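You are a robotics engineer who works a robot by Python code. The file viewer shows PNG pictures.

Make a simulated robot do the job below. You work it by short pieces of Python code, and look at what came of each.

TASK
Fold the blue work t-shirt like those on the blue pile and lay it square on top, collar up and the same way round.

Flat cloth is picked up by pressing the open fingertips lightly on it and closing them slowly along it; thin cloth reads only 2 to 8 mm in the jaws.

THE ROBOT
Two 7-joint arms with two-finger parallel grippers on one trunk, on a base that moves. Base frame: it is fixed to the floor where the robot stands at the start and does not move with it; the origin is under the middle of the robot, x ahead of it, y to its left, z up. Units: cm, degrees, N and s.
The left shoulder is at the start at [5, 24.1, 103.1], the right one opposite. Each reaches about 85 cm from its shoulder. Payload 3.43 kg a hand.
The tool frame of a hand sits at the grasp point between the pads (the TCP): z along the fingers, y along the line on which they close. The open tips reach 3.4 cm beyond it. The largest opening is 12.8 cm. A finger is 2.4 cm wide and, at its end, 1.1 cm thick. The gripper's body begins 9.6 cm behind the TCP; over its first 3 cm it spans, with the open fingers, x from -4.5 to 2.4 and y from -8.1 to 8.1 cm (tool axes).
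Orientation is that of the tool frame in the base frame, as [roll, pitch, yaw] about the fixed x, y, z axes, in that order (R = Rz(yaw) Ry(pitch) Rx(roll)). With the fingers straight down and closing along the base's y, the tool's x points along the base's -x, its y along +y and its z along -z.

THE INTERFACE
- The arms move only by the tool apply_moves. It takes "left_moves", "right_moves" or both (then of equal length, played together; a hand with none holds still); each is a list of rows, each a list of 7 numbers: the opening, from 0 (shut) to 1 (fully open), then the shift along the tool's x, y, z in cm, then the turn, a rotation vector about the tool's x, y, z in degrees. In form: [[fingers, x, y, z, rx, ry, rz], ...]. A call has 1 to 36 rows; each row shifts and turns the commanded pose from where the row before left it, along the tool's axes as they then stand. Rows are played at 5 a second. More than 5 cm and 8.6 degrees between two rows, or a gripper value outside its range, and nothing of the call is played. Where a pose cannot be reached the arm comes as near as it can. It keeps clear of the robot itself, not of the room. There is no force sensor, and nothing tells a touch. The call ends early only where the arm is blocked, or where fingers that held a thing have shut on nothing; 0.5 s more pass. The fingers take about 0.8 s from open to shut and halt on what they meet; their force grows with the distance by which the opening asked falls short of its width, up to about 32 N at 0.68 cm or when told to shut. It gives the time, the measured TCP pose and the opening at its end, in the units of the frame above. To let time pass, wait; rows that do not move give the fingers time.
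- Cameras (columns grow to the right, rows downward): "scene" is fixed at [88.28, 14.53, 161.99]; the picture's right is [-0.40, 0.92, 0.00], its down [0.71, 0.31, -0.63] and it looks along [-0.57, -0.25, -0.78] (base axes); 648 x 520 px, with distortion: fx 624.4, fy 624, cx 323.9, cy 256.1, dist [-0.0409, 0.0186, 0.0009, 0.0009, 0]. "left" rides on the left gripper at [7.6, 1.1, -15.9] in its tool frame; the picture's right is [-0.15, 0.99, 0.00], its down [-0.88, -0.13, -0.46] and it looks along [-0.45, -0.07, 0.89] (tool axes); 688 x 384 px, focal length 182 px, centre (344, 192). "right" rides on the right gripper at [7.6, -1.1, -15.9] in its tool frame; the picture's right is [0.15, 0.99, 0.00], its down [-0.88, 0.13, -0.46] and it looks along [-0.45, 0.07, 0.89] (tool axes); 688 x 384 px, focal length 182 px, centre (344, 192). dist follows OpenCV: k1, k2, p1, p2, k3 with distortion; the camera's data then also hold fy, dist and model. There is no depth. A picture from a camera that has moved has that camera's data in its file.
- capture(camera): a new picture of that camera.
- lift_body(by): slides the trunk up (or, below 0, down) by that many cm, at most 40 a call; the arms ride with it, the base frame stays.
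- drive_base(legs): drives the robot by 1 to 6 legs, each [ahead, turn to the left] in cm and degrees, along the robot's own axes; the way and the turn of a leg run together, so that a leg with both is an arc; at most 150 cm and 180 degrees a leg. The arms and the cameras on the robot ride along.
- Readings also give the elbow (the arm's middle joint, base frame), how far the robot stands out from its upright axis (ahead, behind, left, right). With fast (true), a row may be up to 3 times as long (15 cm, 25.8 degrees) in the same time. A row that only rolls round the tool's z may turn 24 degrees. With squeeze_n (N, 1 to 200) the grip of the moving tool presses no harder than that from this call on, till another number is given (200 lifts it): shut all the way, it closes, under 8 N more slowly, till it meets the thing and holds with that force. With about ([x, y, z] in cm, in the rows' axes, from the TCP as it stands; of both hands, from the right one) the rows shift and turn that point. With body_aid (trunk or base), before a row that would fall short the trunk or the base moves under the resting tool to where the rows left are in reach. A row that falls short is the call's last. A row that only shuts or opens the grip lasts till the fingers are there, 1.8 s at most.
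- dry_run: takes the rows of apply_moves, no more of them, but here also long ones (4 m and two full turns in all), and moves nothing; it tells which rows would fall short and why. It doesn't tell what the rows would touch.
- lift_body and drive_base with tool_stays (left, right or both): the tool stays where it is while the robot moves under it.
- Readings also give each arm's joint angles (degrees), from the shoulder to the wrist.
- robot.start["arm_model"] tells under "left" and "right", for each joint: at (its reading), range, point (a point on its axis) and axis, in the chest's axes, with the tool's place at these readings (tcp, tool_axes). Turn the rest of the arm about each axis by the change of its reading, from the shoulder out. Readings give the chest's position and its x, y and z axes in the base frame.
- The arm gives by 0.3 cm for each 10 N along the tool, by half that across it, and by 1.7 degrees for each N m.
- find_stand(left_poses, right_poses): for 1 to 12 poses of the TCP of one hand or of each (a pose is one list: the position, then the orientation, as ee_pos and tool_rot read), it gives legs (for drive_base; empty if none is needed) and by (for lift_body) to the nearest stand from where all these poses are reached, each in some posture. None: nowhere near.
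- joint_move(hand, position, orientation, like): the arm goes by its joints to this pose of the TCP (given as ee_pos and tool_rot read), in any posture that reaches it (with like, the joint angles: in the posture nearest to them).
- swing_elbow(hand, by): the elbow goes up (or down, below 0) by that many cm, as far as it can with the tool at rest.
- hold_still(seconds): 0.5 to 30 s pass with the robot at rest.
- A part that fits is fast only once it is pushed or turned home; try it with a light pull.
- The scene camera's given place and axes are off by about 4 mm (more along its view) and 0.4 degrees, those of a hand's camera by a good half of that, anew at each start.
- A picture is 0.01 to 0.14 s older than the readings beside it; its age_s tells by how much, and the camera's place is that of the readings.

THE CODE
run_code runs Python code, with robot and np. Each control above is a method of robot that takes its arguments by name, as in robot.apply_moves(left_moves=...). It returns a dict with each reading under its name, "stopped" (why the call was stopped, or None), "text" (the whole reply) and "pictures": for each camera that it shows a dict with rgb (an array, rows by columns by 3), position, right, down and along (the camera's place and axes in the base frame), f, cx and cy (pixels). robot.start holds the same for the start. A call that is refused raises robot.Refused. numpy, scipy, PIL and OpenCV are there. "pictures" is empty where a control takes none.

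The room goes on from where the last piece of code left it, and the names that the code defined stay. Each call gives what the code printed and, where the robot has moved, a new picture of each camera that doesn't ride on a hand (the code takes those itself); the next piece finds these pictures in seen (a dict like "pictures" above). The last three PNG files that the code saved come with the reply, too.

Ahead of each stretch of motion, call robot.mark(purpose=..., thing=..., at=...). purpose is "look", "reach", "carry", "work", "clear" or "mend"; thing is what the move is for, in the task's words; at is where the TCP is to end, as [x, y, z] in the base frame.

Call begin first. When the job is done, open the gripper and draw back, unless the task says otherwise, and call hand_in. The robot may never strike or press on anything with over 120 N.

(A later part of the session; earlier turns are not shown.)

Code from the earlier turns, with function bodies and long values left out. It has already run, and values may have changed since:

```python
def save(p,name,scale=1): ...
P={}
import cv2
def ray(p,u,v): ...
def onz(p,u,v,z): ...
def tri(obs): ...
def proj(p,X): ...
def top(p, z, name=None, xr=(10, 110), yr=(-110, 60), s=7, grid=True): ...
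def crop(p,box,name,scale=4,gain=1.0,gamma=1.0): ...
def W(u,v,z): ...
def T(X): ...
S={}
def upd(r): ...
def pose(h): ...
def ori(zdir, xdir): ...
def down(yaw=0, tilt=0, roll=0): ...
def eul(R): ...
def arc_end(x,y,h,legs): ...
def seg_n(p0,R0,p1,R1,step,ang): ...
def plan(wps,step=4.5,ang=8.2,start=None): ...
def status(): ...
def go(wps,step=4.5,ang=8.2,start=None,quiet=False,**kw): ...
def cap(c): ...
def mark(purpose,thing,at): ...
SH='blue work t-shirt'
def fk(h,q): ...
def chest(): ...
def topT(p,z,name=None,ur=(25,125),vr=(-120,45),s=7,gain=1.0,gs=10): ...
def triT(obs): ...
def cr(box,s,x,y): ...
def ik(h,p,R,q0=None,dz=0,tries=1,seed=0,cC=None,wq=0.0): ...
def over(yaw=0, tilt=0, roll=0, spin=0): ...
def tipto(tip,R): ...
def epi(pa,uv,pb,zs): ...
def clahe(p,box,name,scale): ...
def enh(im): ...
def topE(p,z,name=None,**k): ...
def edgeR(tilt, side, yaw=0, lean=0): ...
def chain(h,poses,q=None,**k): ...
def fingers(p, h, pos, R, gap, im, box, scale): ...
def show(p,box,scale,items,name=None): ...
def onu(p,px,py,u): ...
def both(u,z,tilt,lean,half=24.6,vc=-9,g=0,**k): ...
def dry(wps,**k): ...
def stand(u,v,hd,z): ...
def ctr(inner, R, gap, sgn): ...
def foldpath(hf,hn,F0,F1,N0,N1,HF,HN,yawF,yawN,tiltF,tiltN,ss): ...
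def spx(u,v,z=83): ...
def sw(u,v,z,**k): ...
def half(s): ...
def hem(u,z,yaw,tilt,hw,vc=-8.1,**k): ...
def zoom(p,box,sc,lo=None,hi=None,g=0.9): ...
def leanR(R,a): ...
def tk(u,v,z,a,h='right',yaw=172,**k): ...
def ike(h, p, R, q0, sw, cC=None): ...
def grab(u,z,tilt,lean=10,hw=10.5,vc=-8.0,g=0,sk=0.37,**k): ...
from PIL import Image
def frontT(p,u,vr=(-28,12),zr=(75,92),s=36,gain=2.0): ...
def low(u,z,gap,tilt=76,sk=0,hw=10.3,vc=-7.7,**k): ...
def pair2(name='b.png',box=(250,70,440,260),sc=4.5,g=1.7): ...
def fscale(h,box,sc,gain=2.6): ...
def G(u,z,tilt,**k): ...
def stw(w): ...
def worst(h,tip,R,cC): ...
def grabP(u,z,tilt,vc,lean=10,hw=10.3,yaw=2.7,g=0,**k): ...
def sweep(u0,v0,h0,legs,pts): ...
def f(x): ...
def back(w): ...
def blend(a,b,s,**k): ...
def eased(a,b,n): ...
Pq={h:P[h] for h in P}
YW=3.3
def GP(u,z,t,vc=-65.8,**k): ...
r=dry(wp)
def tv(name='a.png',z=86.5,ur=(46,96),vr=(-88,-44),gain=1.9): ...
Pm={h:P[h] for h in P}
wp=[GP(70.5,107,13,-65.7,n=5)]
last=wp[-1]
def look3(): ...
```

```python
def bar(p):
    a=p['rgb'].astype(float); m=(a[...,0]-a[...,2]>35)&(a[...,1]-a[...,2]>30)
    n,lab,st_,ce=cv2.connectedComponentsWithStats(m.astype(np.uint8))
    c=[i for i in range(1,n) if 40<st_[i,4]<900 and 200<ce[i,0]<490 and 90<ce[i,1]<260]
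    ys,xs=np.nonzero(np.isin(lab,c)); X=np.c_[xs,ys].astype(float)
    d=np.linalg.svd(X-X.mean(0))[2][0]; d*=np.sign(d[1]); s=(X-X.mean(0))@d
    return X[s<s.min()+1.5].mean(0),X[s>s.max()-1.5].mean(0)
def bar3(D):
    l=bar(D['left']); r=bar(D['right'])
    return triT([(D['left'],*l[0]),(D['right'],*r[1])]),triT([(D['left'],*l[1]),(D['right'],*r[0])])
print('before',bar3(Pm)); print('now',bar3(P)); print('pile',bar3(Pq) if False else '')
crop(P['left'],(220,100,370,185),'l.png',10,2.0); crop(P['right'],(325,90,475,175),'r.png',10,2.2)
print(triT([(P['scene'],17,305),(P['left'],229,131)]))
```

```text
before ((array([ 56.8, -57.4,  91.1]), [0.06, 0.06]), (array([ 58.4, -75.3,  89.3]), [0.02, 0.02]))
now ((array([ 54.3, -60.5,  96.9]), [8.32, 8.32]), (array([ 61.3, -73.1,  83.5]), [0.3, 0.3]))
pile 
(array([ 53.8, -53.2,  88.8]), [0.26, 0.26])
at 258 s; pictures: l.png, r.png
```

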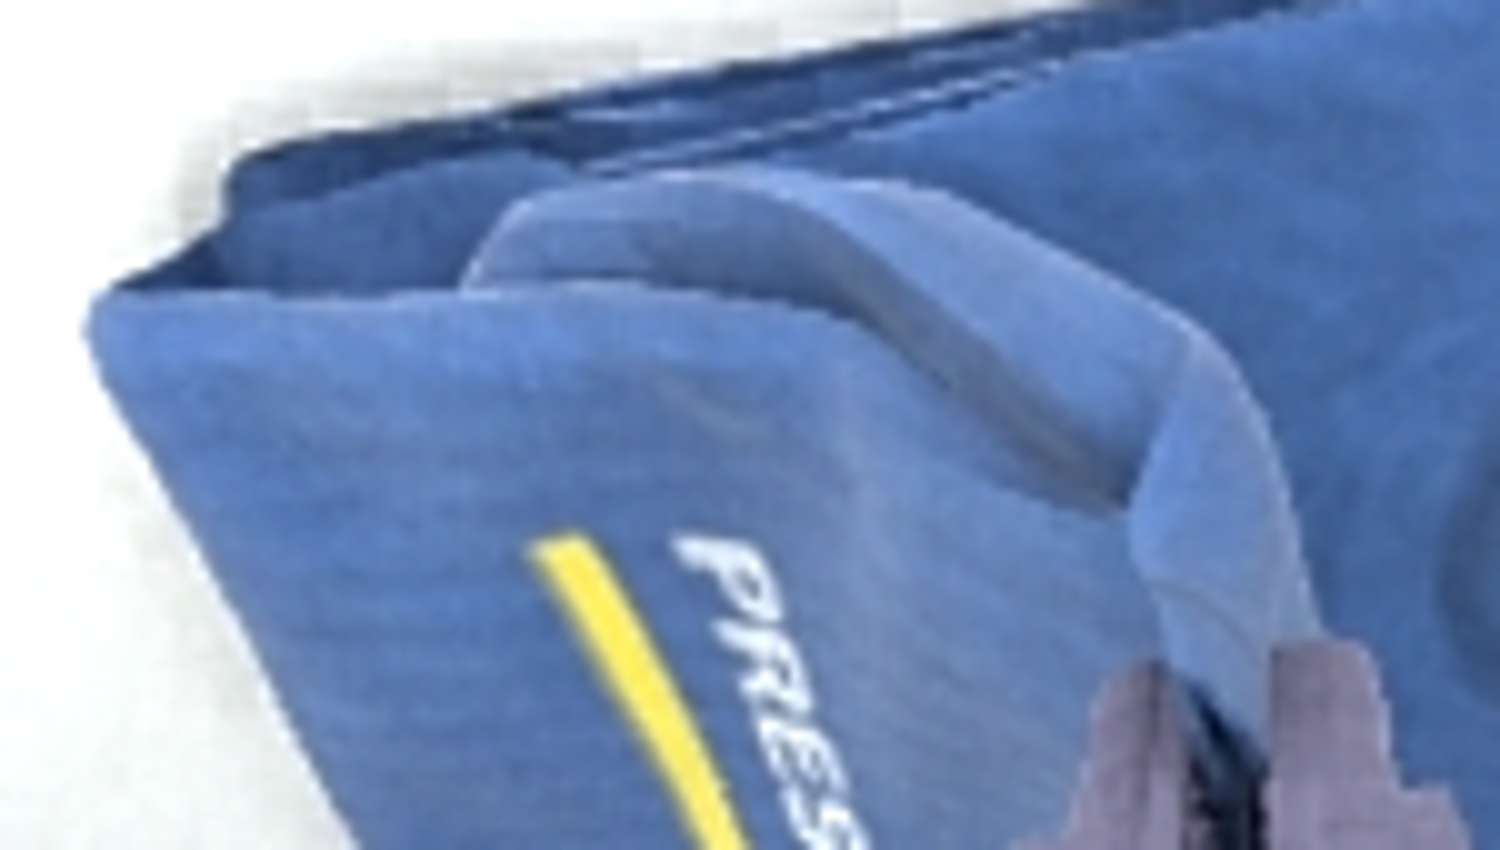

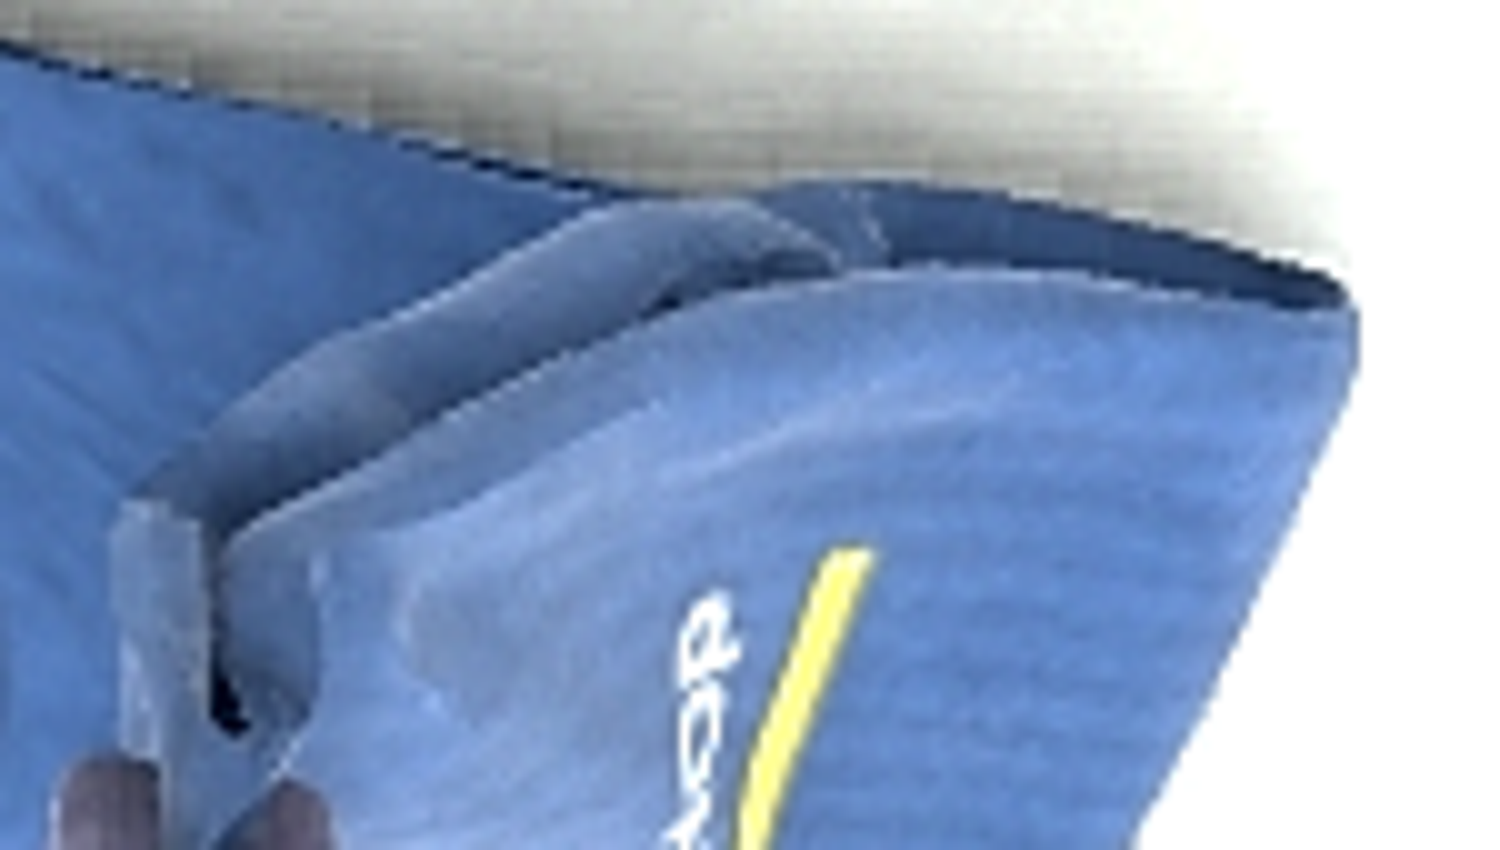

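```python
YW=2.5
wp=[GP(75.5,102.6,11,-65.55,n=3),GP(80.3,96.6,8,-65.4,n=4)]
mark('carry',SH,wp[-1]['right'][0])
go(wp,start=stw(last)); last=wp[-1]
look3()
```

```text
left T [ 79.2 -54.6  99.9] z [ 0.15 -0.17 -0.98] x [-0.02  0.99 -0.17] gap 0.65 q [97.0, 7.7, -87.3, 53.0, 93.6, -84.3, -40.9] elb [ 54. -30. 119.]
right T [ 80.2 -76.2  99.9] z [ 0.13  0.18 -0.98] x [ 0.07 -0.98 -0.17] gap 0.65 q [94.1, 26.2, -81.6, 55.5, 93.0, -89.0, -65.4] elb [ 50. -92. 118.]
t 259.5 chest [ 17.6 -55.3 115.2] stopped None
at 260 s; pictures: scene, a.png, b.png, c.png
```

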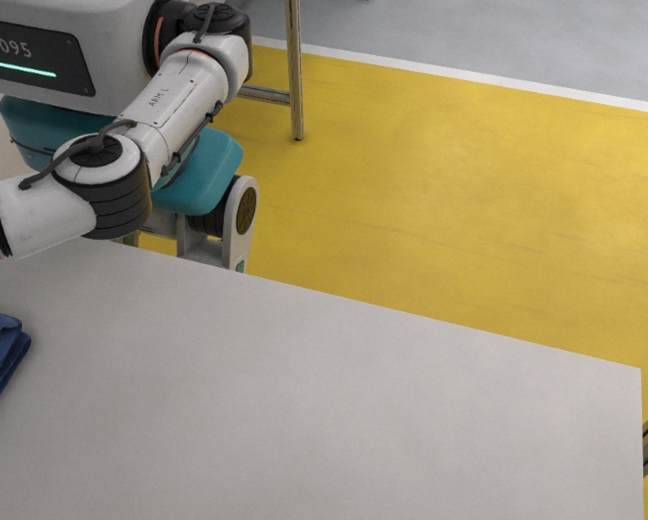

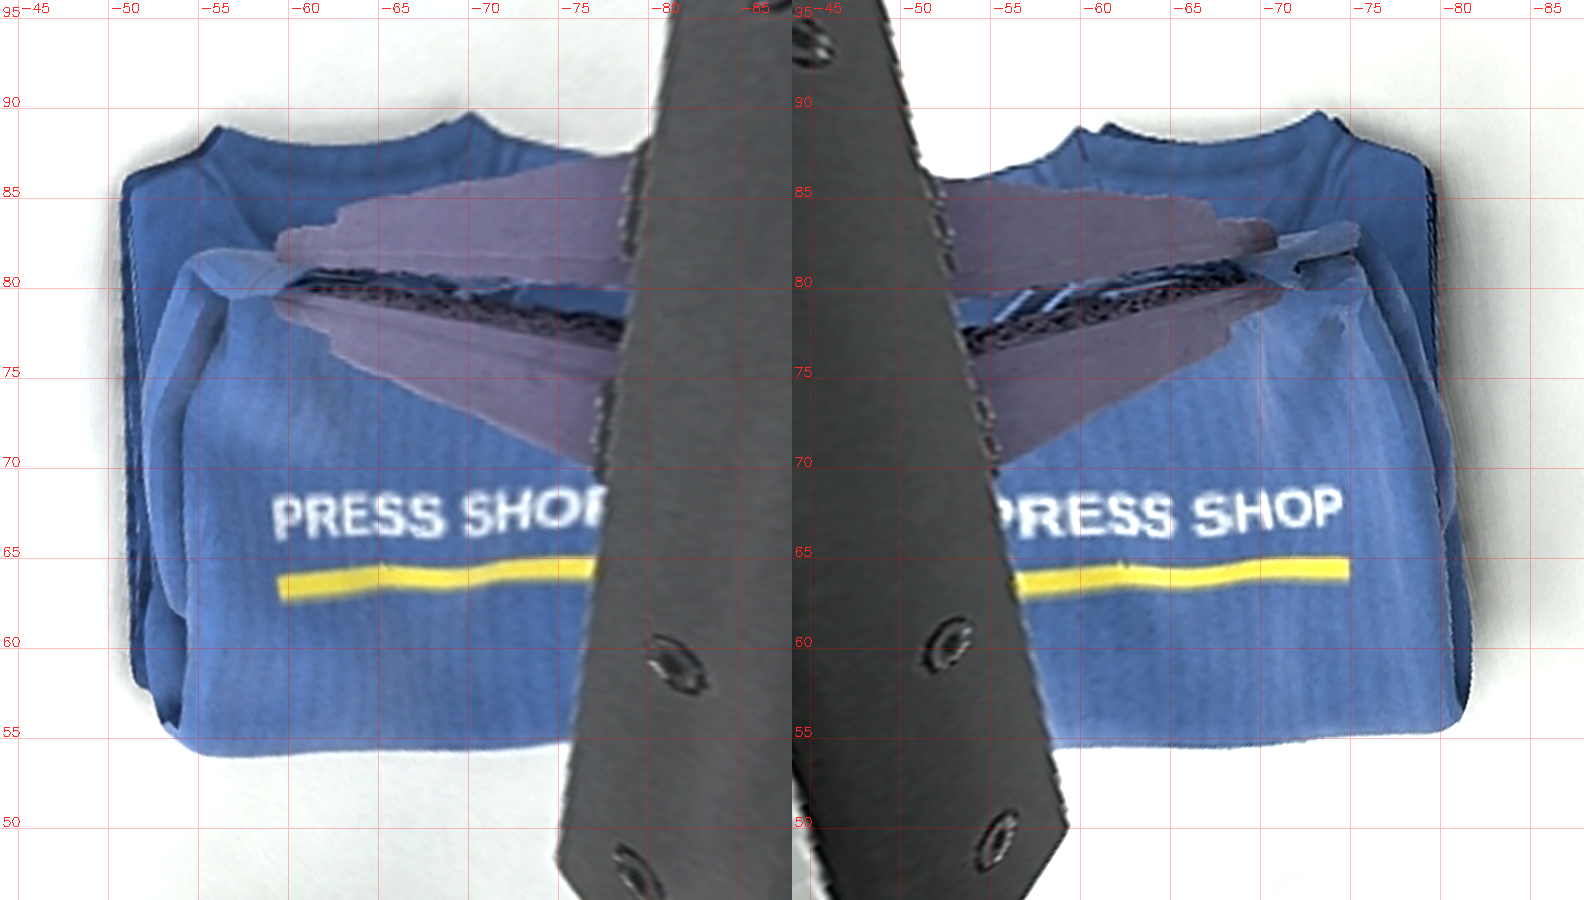

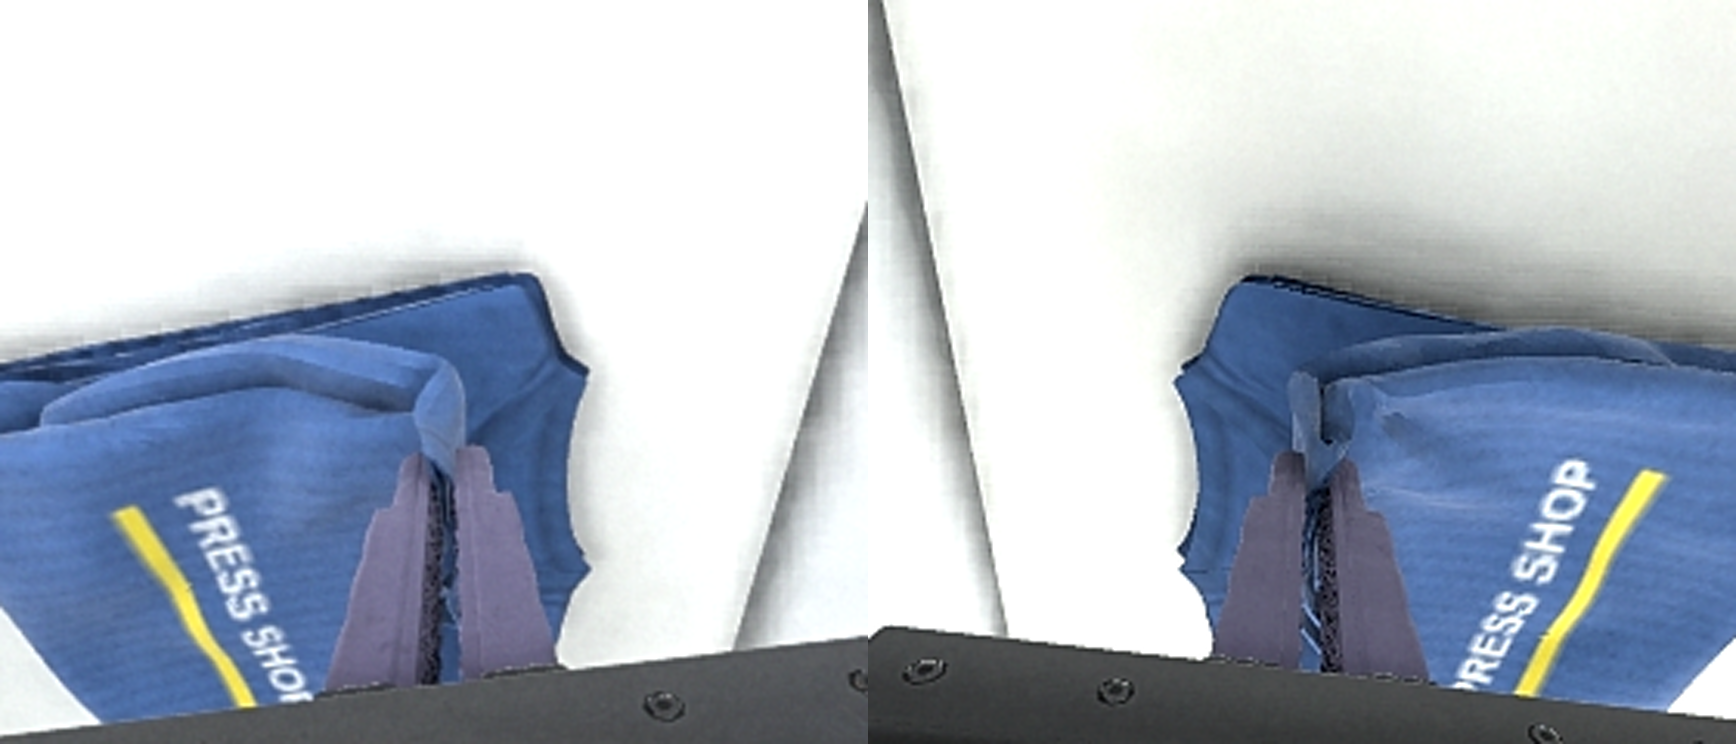

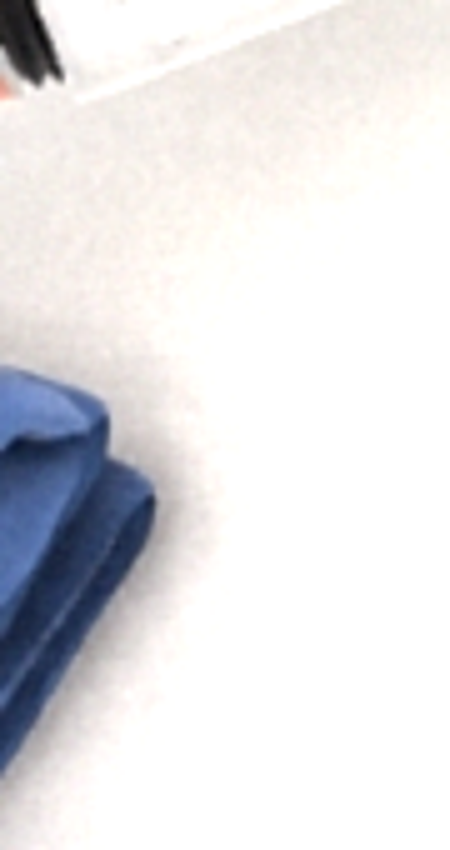

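```python
Pn={h:P[h] for h in P}
crop(P['left'],(165,110,365,200),'l.png',8,2.0); crop(P['right'],(325,100,525,190),'r.png',8,2.2)
Image.fromarray(zoom(P['left'],(170,120,290,185),13)).save('a.png')
print(T(P['left']['position']),T(P['right']['position']))
```

```text
[ 77.8857074 -44.4686067 114.32     ] [ 79.86128327 -86.53113159 114.23      ]
at 260 s; pictures: l.png, r.png, a.png
```

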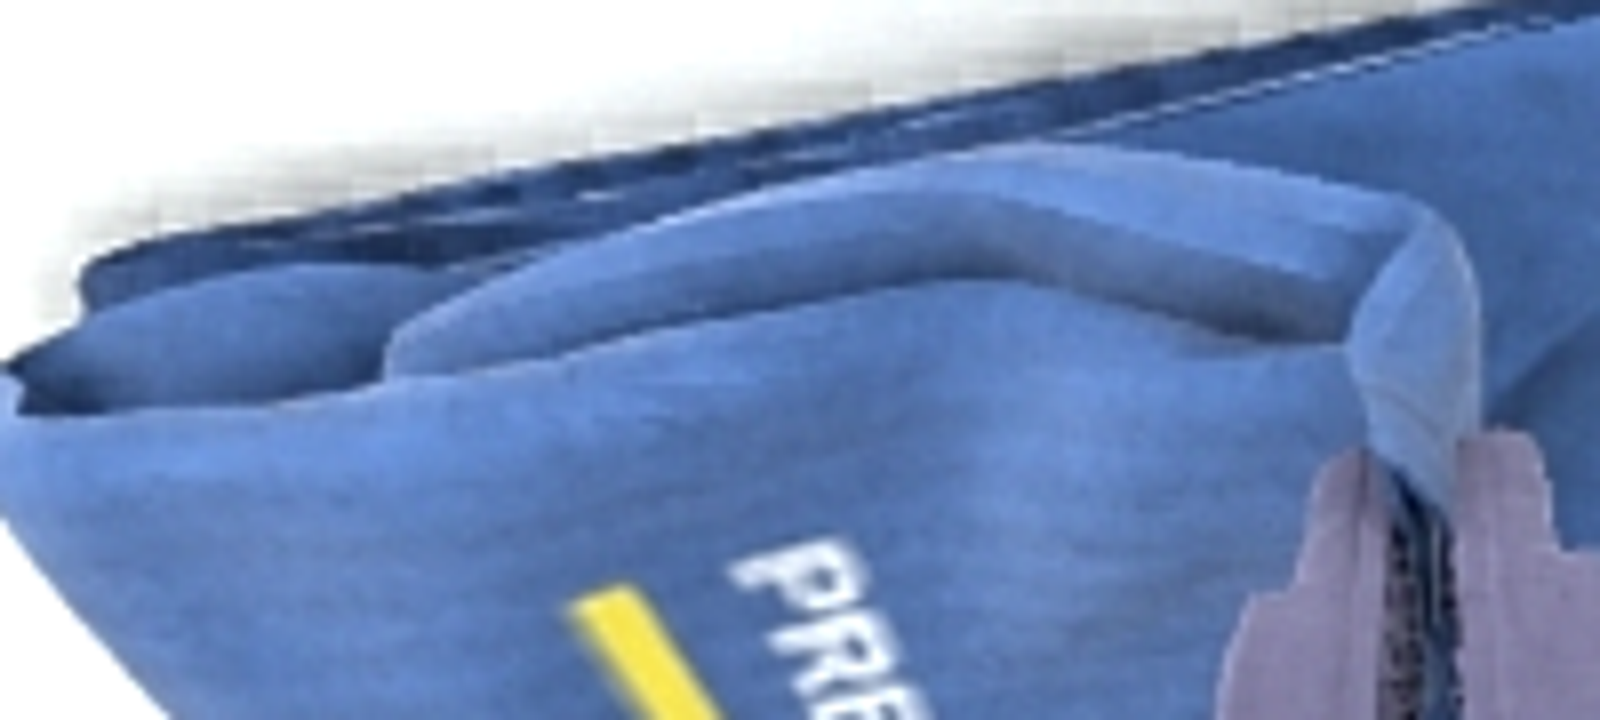

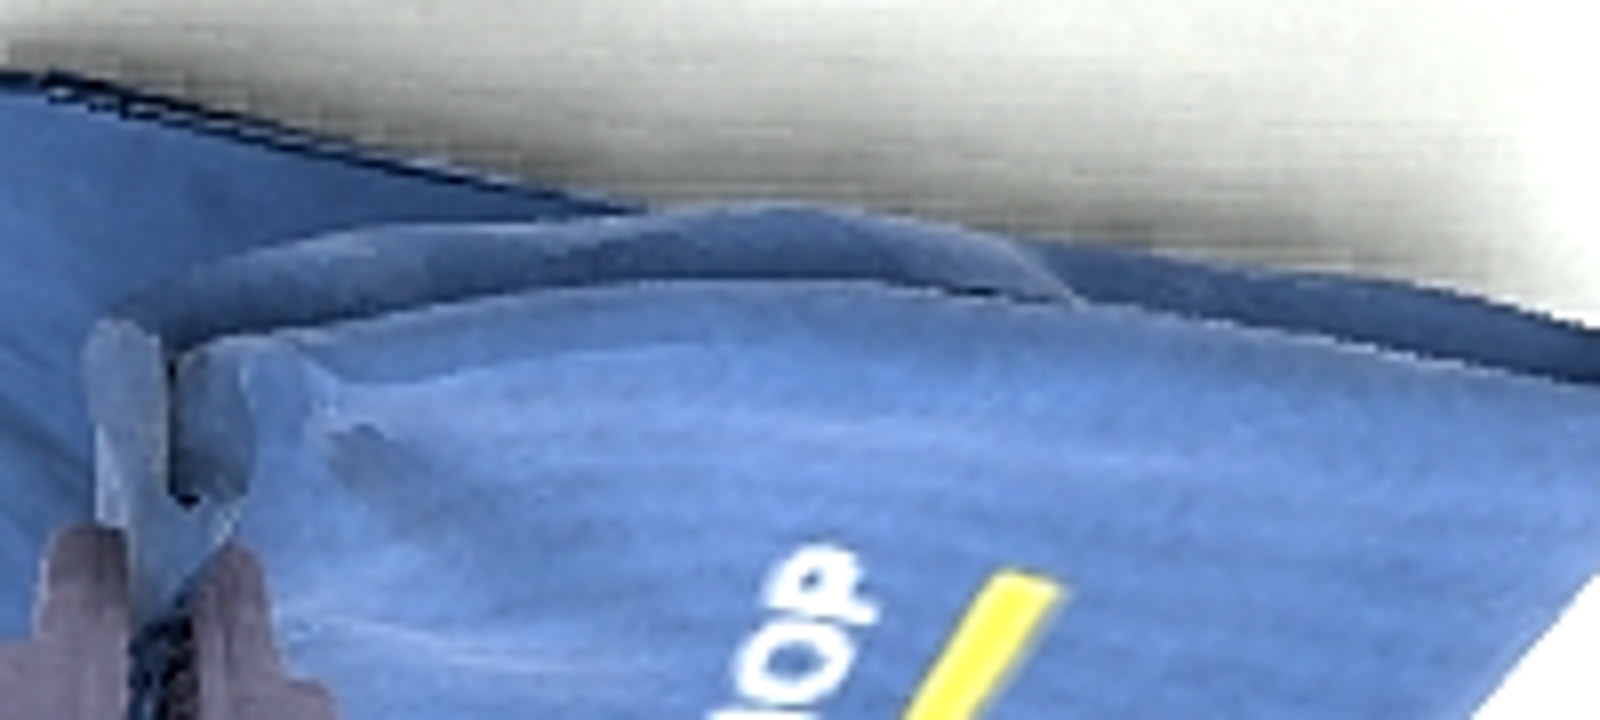

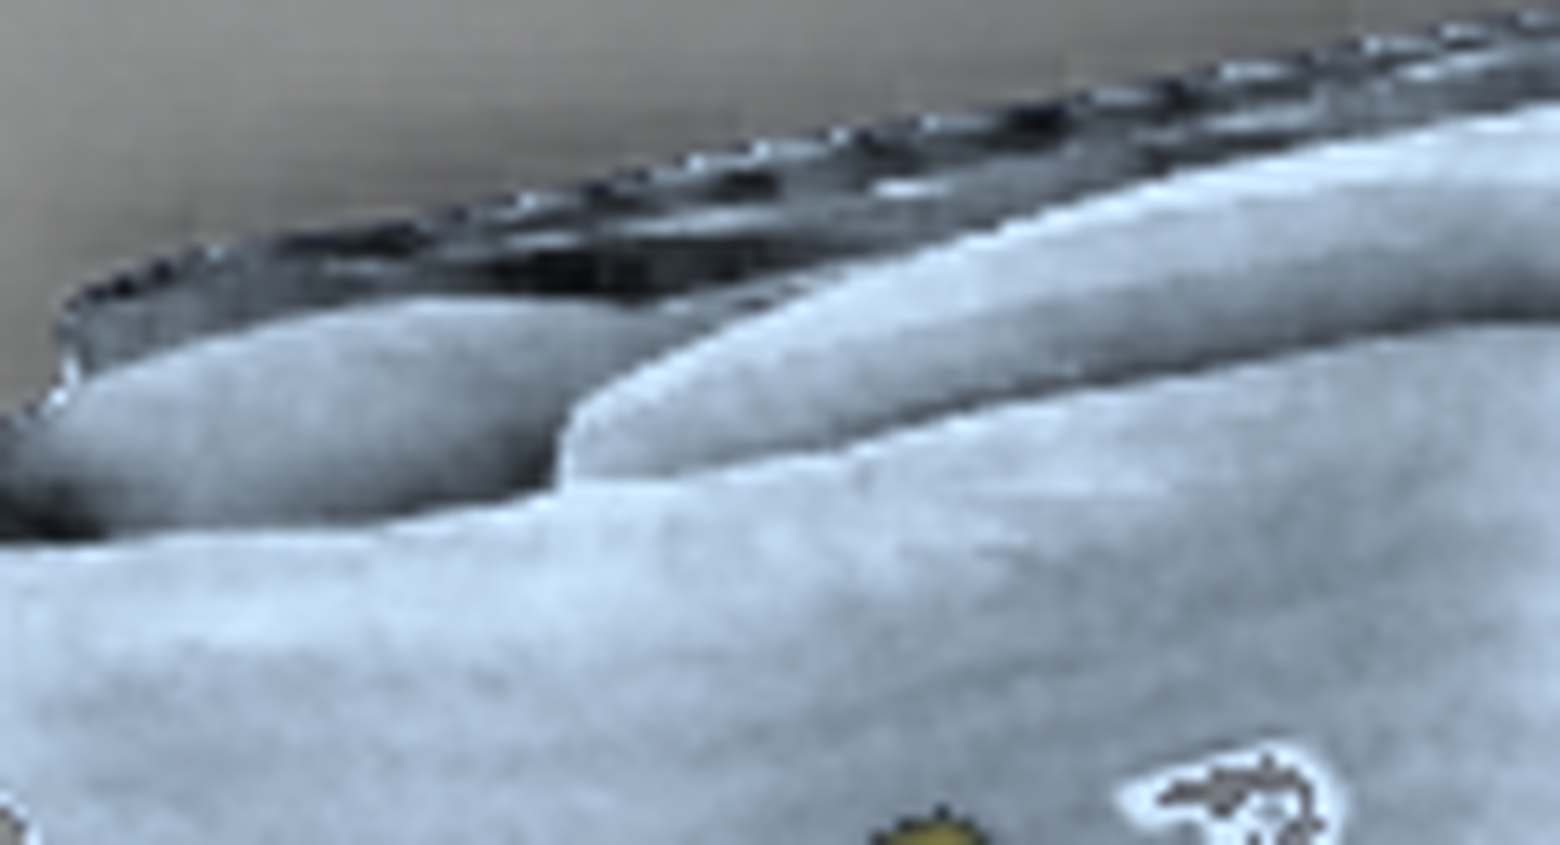

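```python
wp=[GP(82.9,92.8,7,-65.35,n=2),GP(84.4,89.6,6,-65.3,n=3)]
r=dry(wp+[GP(87,90.3,12,-65.3,g=0.5,n=3)])
if 'every row' in r['text']:
    mark('carry',SH,wp[-1]['right'][0])
    go(wp,start=stw(last)); last=wp[-1]
    for h in('left','right','scene'): cap(h)
    tv(z=87)
    pair2('b.png',box=(100,90,590,270),sc=1.8,g=1.9)
    crop(P['scene'],(0,240,90,410),'c.png',5,2.0)
```

```text
8 8 rows: every row is in reach
left T [ 83.4 -54.5  93. ] z [ 0.11 -0.17 -0.98] x [-0.02  0.99 -0.17] gap 0.65 q [90.1, -5.2, -86.9, 23.4, 92.2, -80.9, -58.1] elb [ 54. -37. 115.]
right T [ 84.4 -76.2  92.9] z [ 0.1   0.18 -0.98] x [ 0.06 -0.98 -0.17] gap 0.65 q [89.1, 12.3, -83.3, 27.3, 92.5, -84.3, -80.2] elb [ 52. -85. 115.]
t 261.3 chest [ 17.6 -55.3 115.3] stopped None
at 262 s; pictures: scene, a.png, b.png, c.png
```

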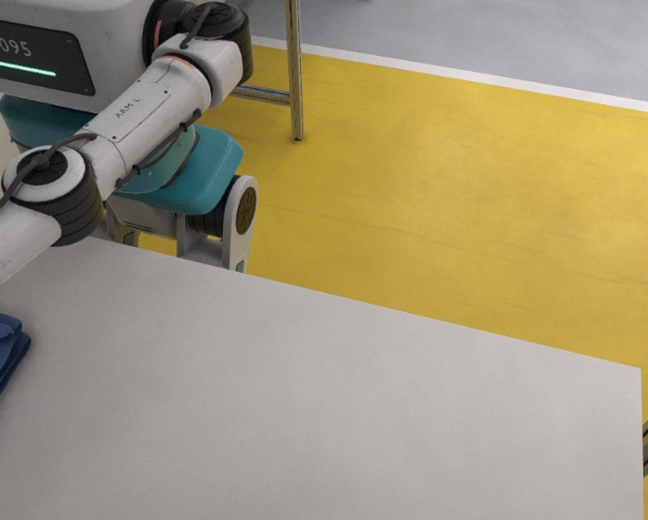

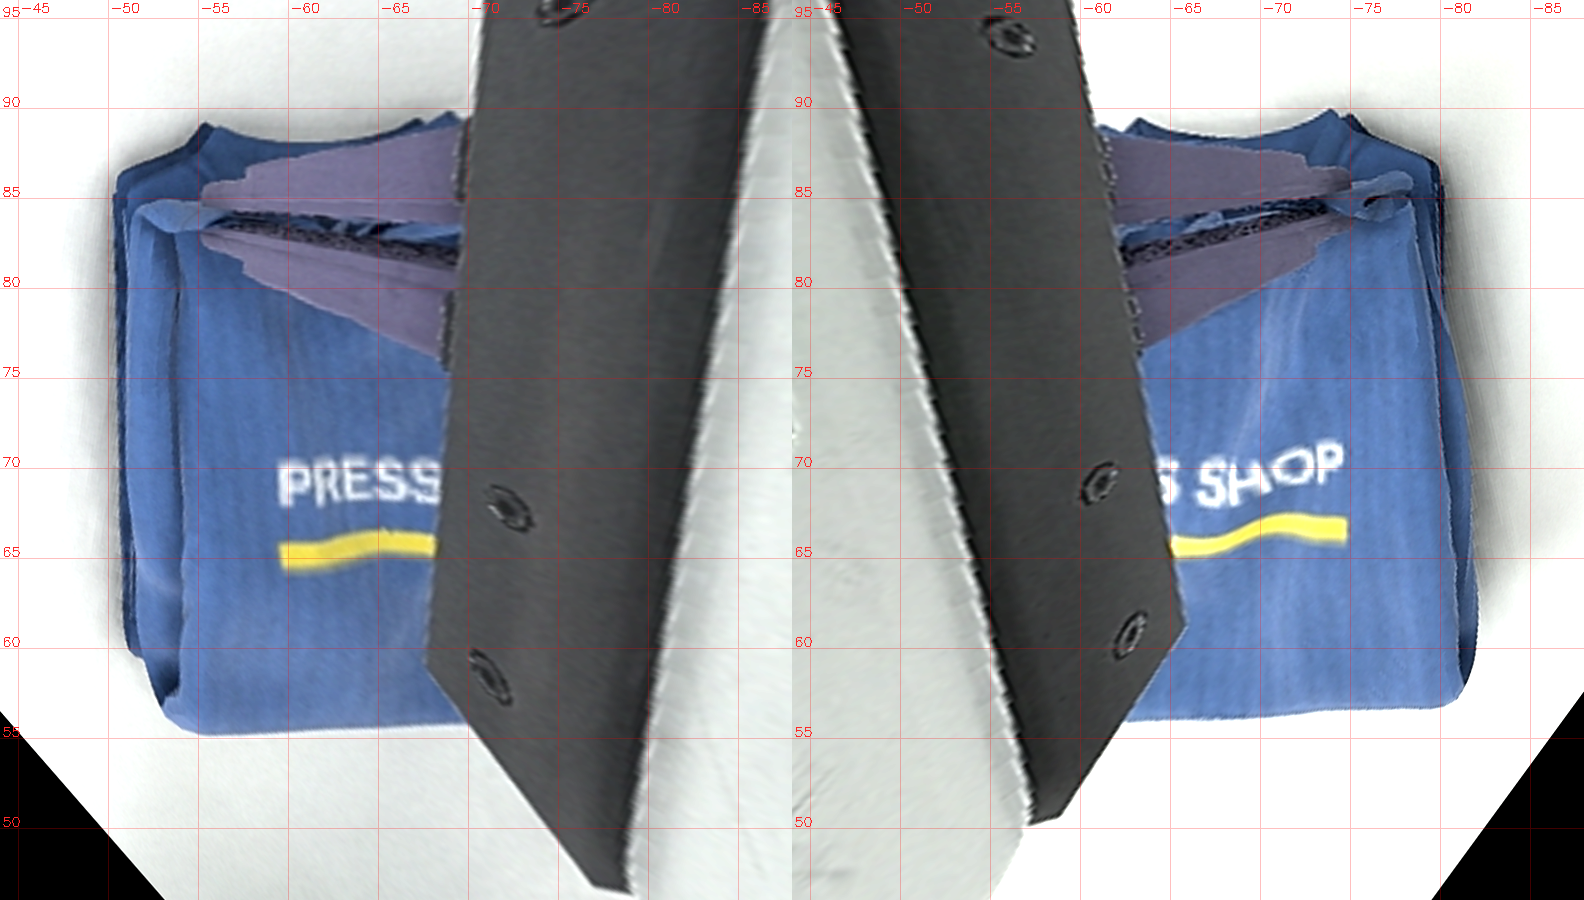

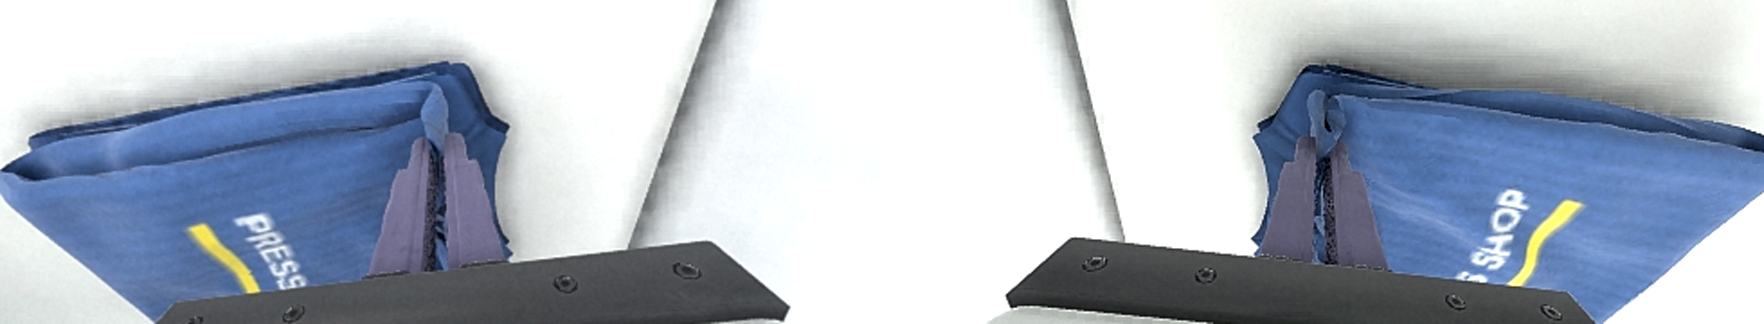

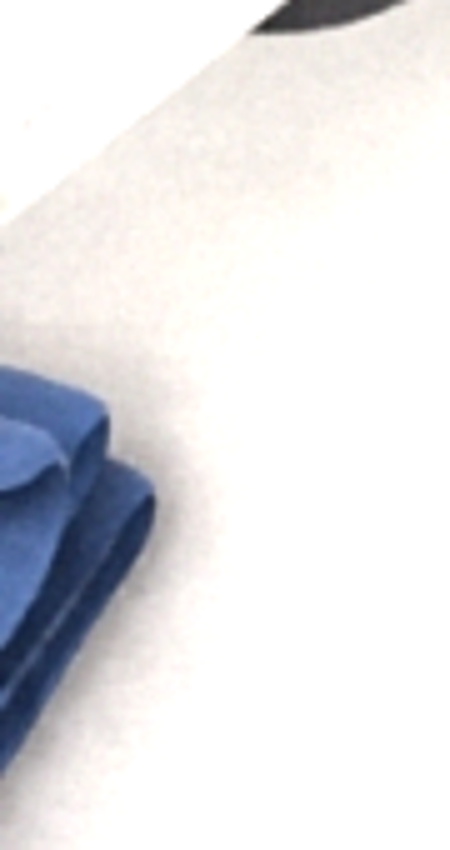

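```python
wp=[GP(84.4,89.6,6,-65.3,g=0.17,n=2),GP(85.2,89.7,8,-65.3,g=0.36,n=2),GP(86.6,90.2,11,-65.3,g=0.52,n=2),GP(86.9,91,12,-65.3,g=0.52,n=2)]
mark('clear',SH,wp[-1]['right'][0])
go(wp,start=stw(last)); last=wp[-1]
for h in('left','right','scene'): cap(h)
tv(z=87)
pair2('b.png',box=(250,100,440,250),sc=4.5,g=1.9)
```

```text
left T [ 85.6 -54.5  94.3] z [ 0.21 -0.17 -0.96] x [-0.01  0.99 -0.17] gap 6.66 q [91.0, -4.6, -87.0, 24.9, 89.6, -76.7, -57.6] elb [ 54. -37. 116.]
right T [ 86.6 -76.3  94.3] z [ 0.19  0.18 -0.96] x [ 0.08 -0.98 -0.17] gap 6.66 q [89.8, 12.5, -82.2, 27.3, 90.9, -80.2, -81.1] elb [ 52. -85. 115.]
t 265.1 chest [ 17.6 -55.3 115.3] stopped None
at 265 s; pictures: scene, a.png, b.png
```

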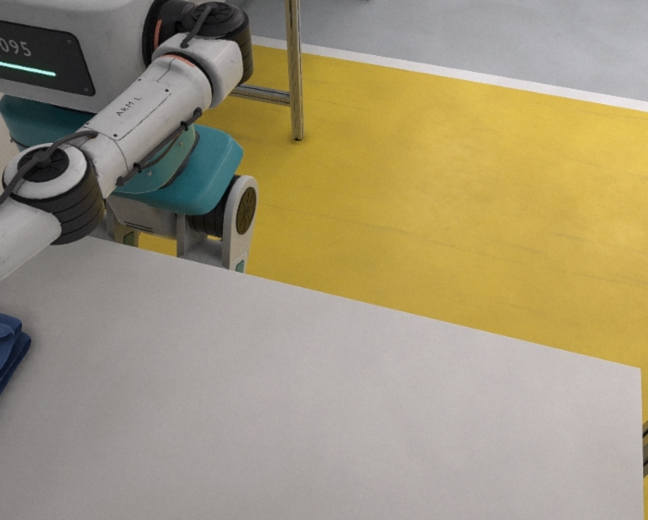

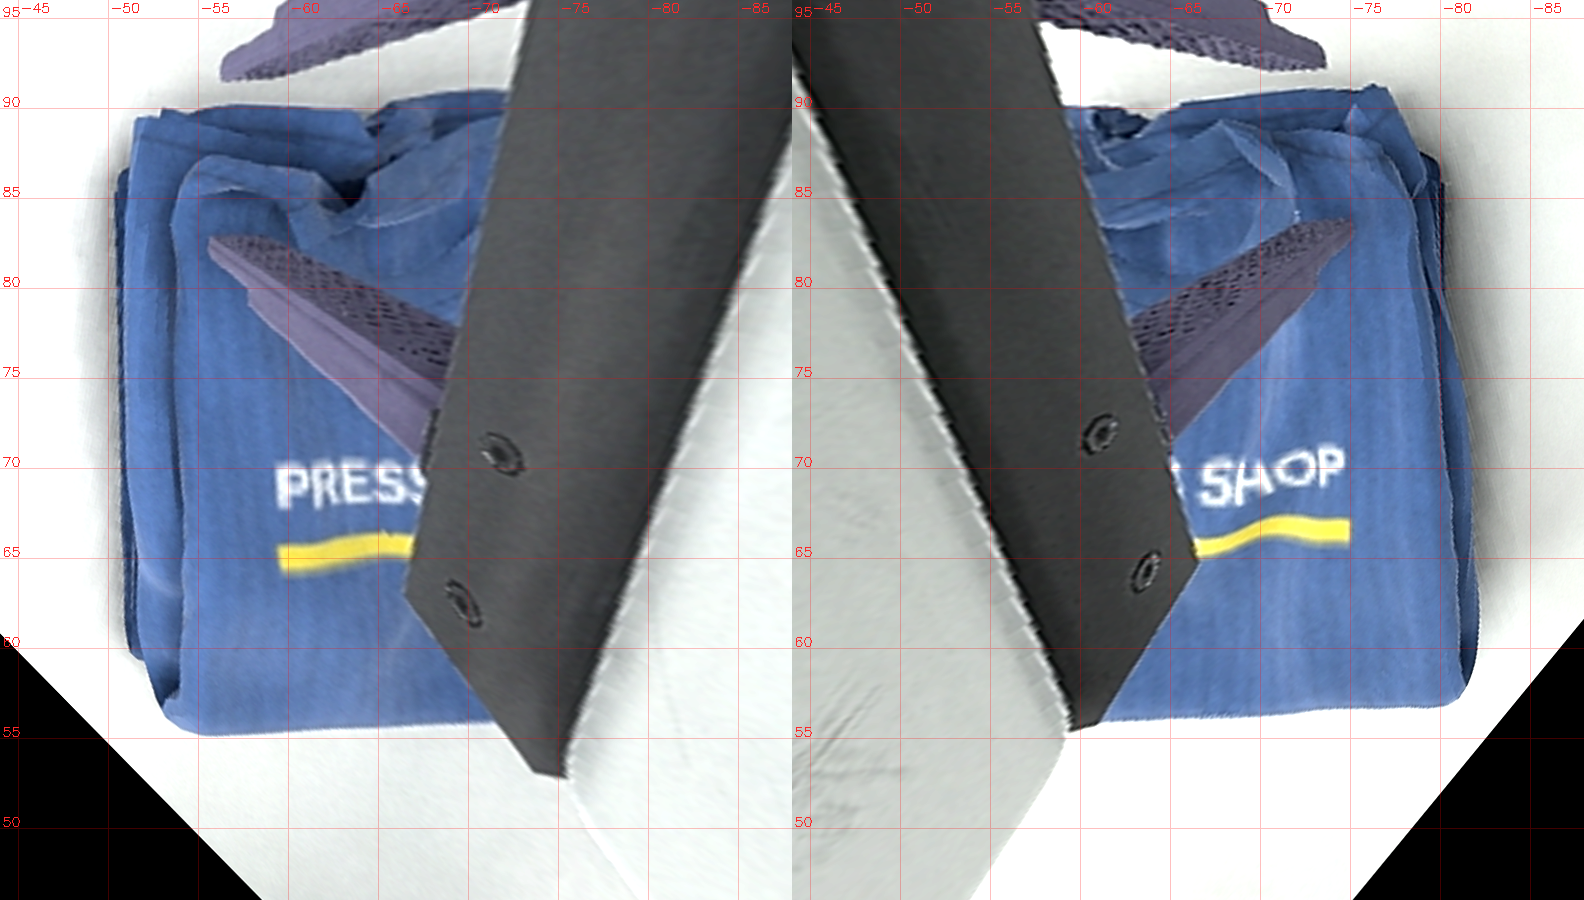

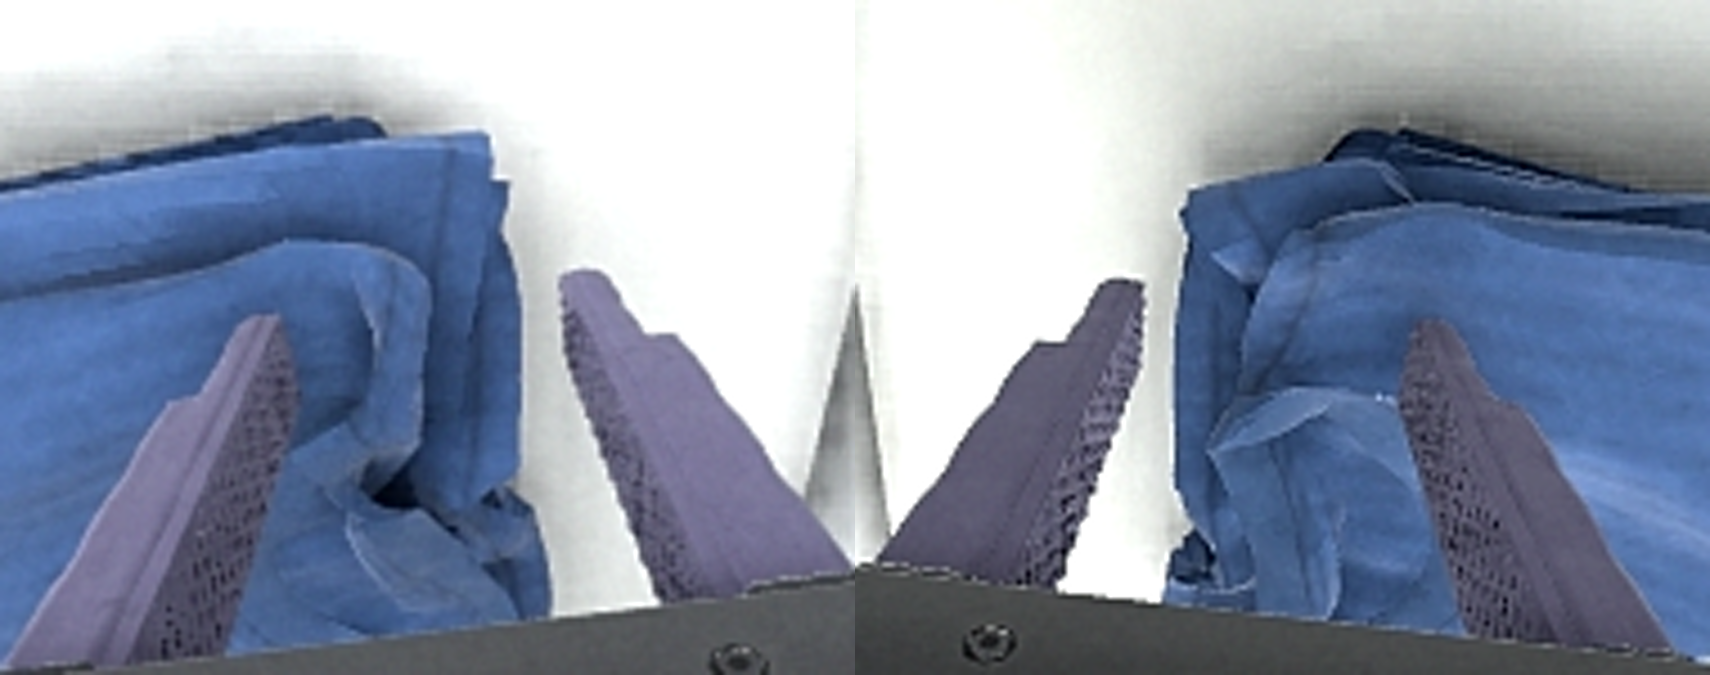

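```python
wp=[GP(85.5,97,14,-65.3,g=0.6,hw=10.5,n=2),GP(79,108,16,-65,g=0.8,hw=10.8,n=4)]
r=dry(wp)
if 'every row' in r['text']:
    mark('clear',SH,wp[-1]['right'][0])
    go(wp,start=stw(last)); last=wp[-1]
    for h in('left','right','scene'): cap(h)
    tv(z=87.5)
    crop(P['left'],(210,100,410,250),'l.png',7,1.9); crop(P['right'],(280,100,480,250),'r.png',7,2.1)
```

```text
6 6 rows: every row is in reach
left T [ 77.5 -53.8 111.2] z [ 0.28 -0.16 -0.95] x [ 0.    0.99 -0.17] gap 10.27 q [109.4, 12.4, -87.0, 62.9, 96.0, -87.6, -35.0] elb [ 52. -28. 125.]
right T [ 78.5 -76.5 111.2] z [ 0.26  0.18 -0.95] x [ 0.09 -0.98 -0.17] gap 10.27 q [104.5, 31.1, -79.5, 65.1, 94.3, -92.7, -59.5] elb [ 48. -95. 122.]
t 266.9 chest [ 17.7 -55.4 115.2] stopped None
at 267 s; pictures: scene, a.png, l.png, r.png
```

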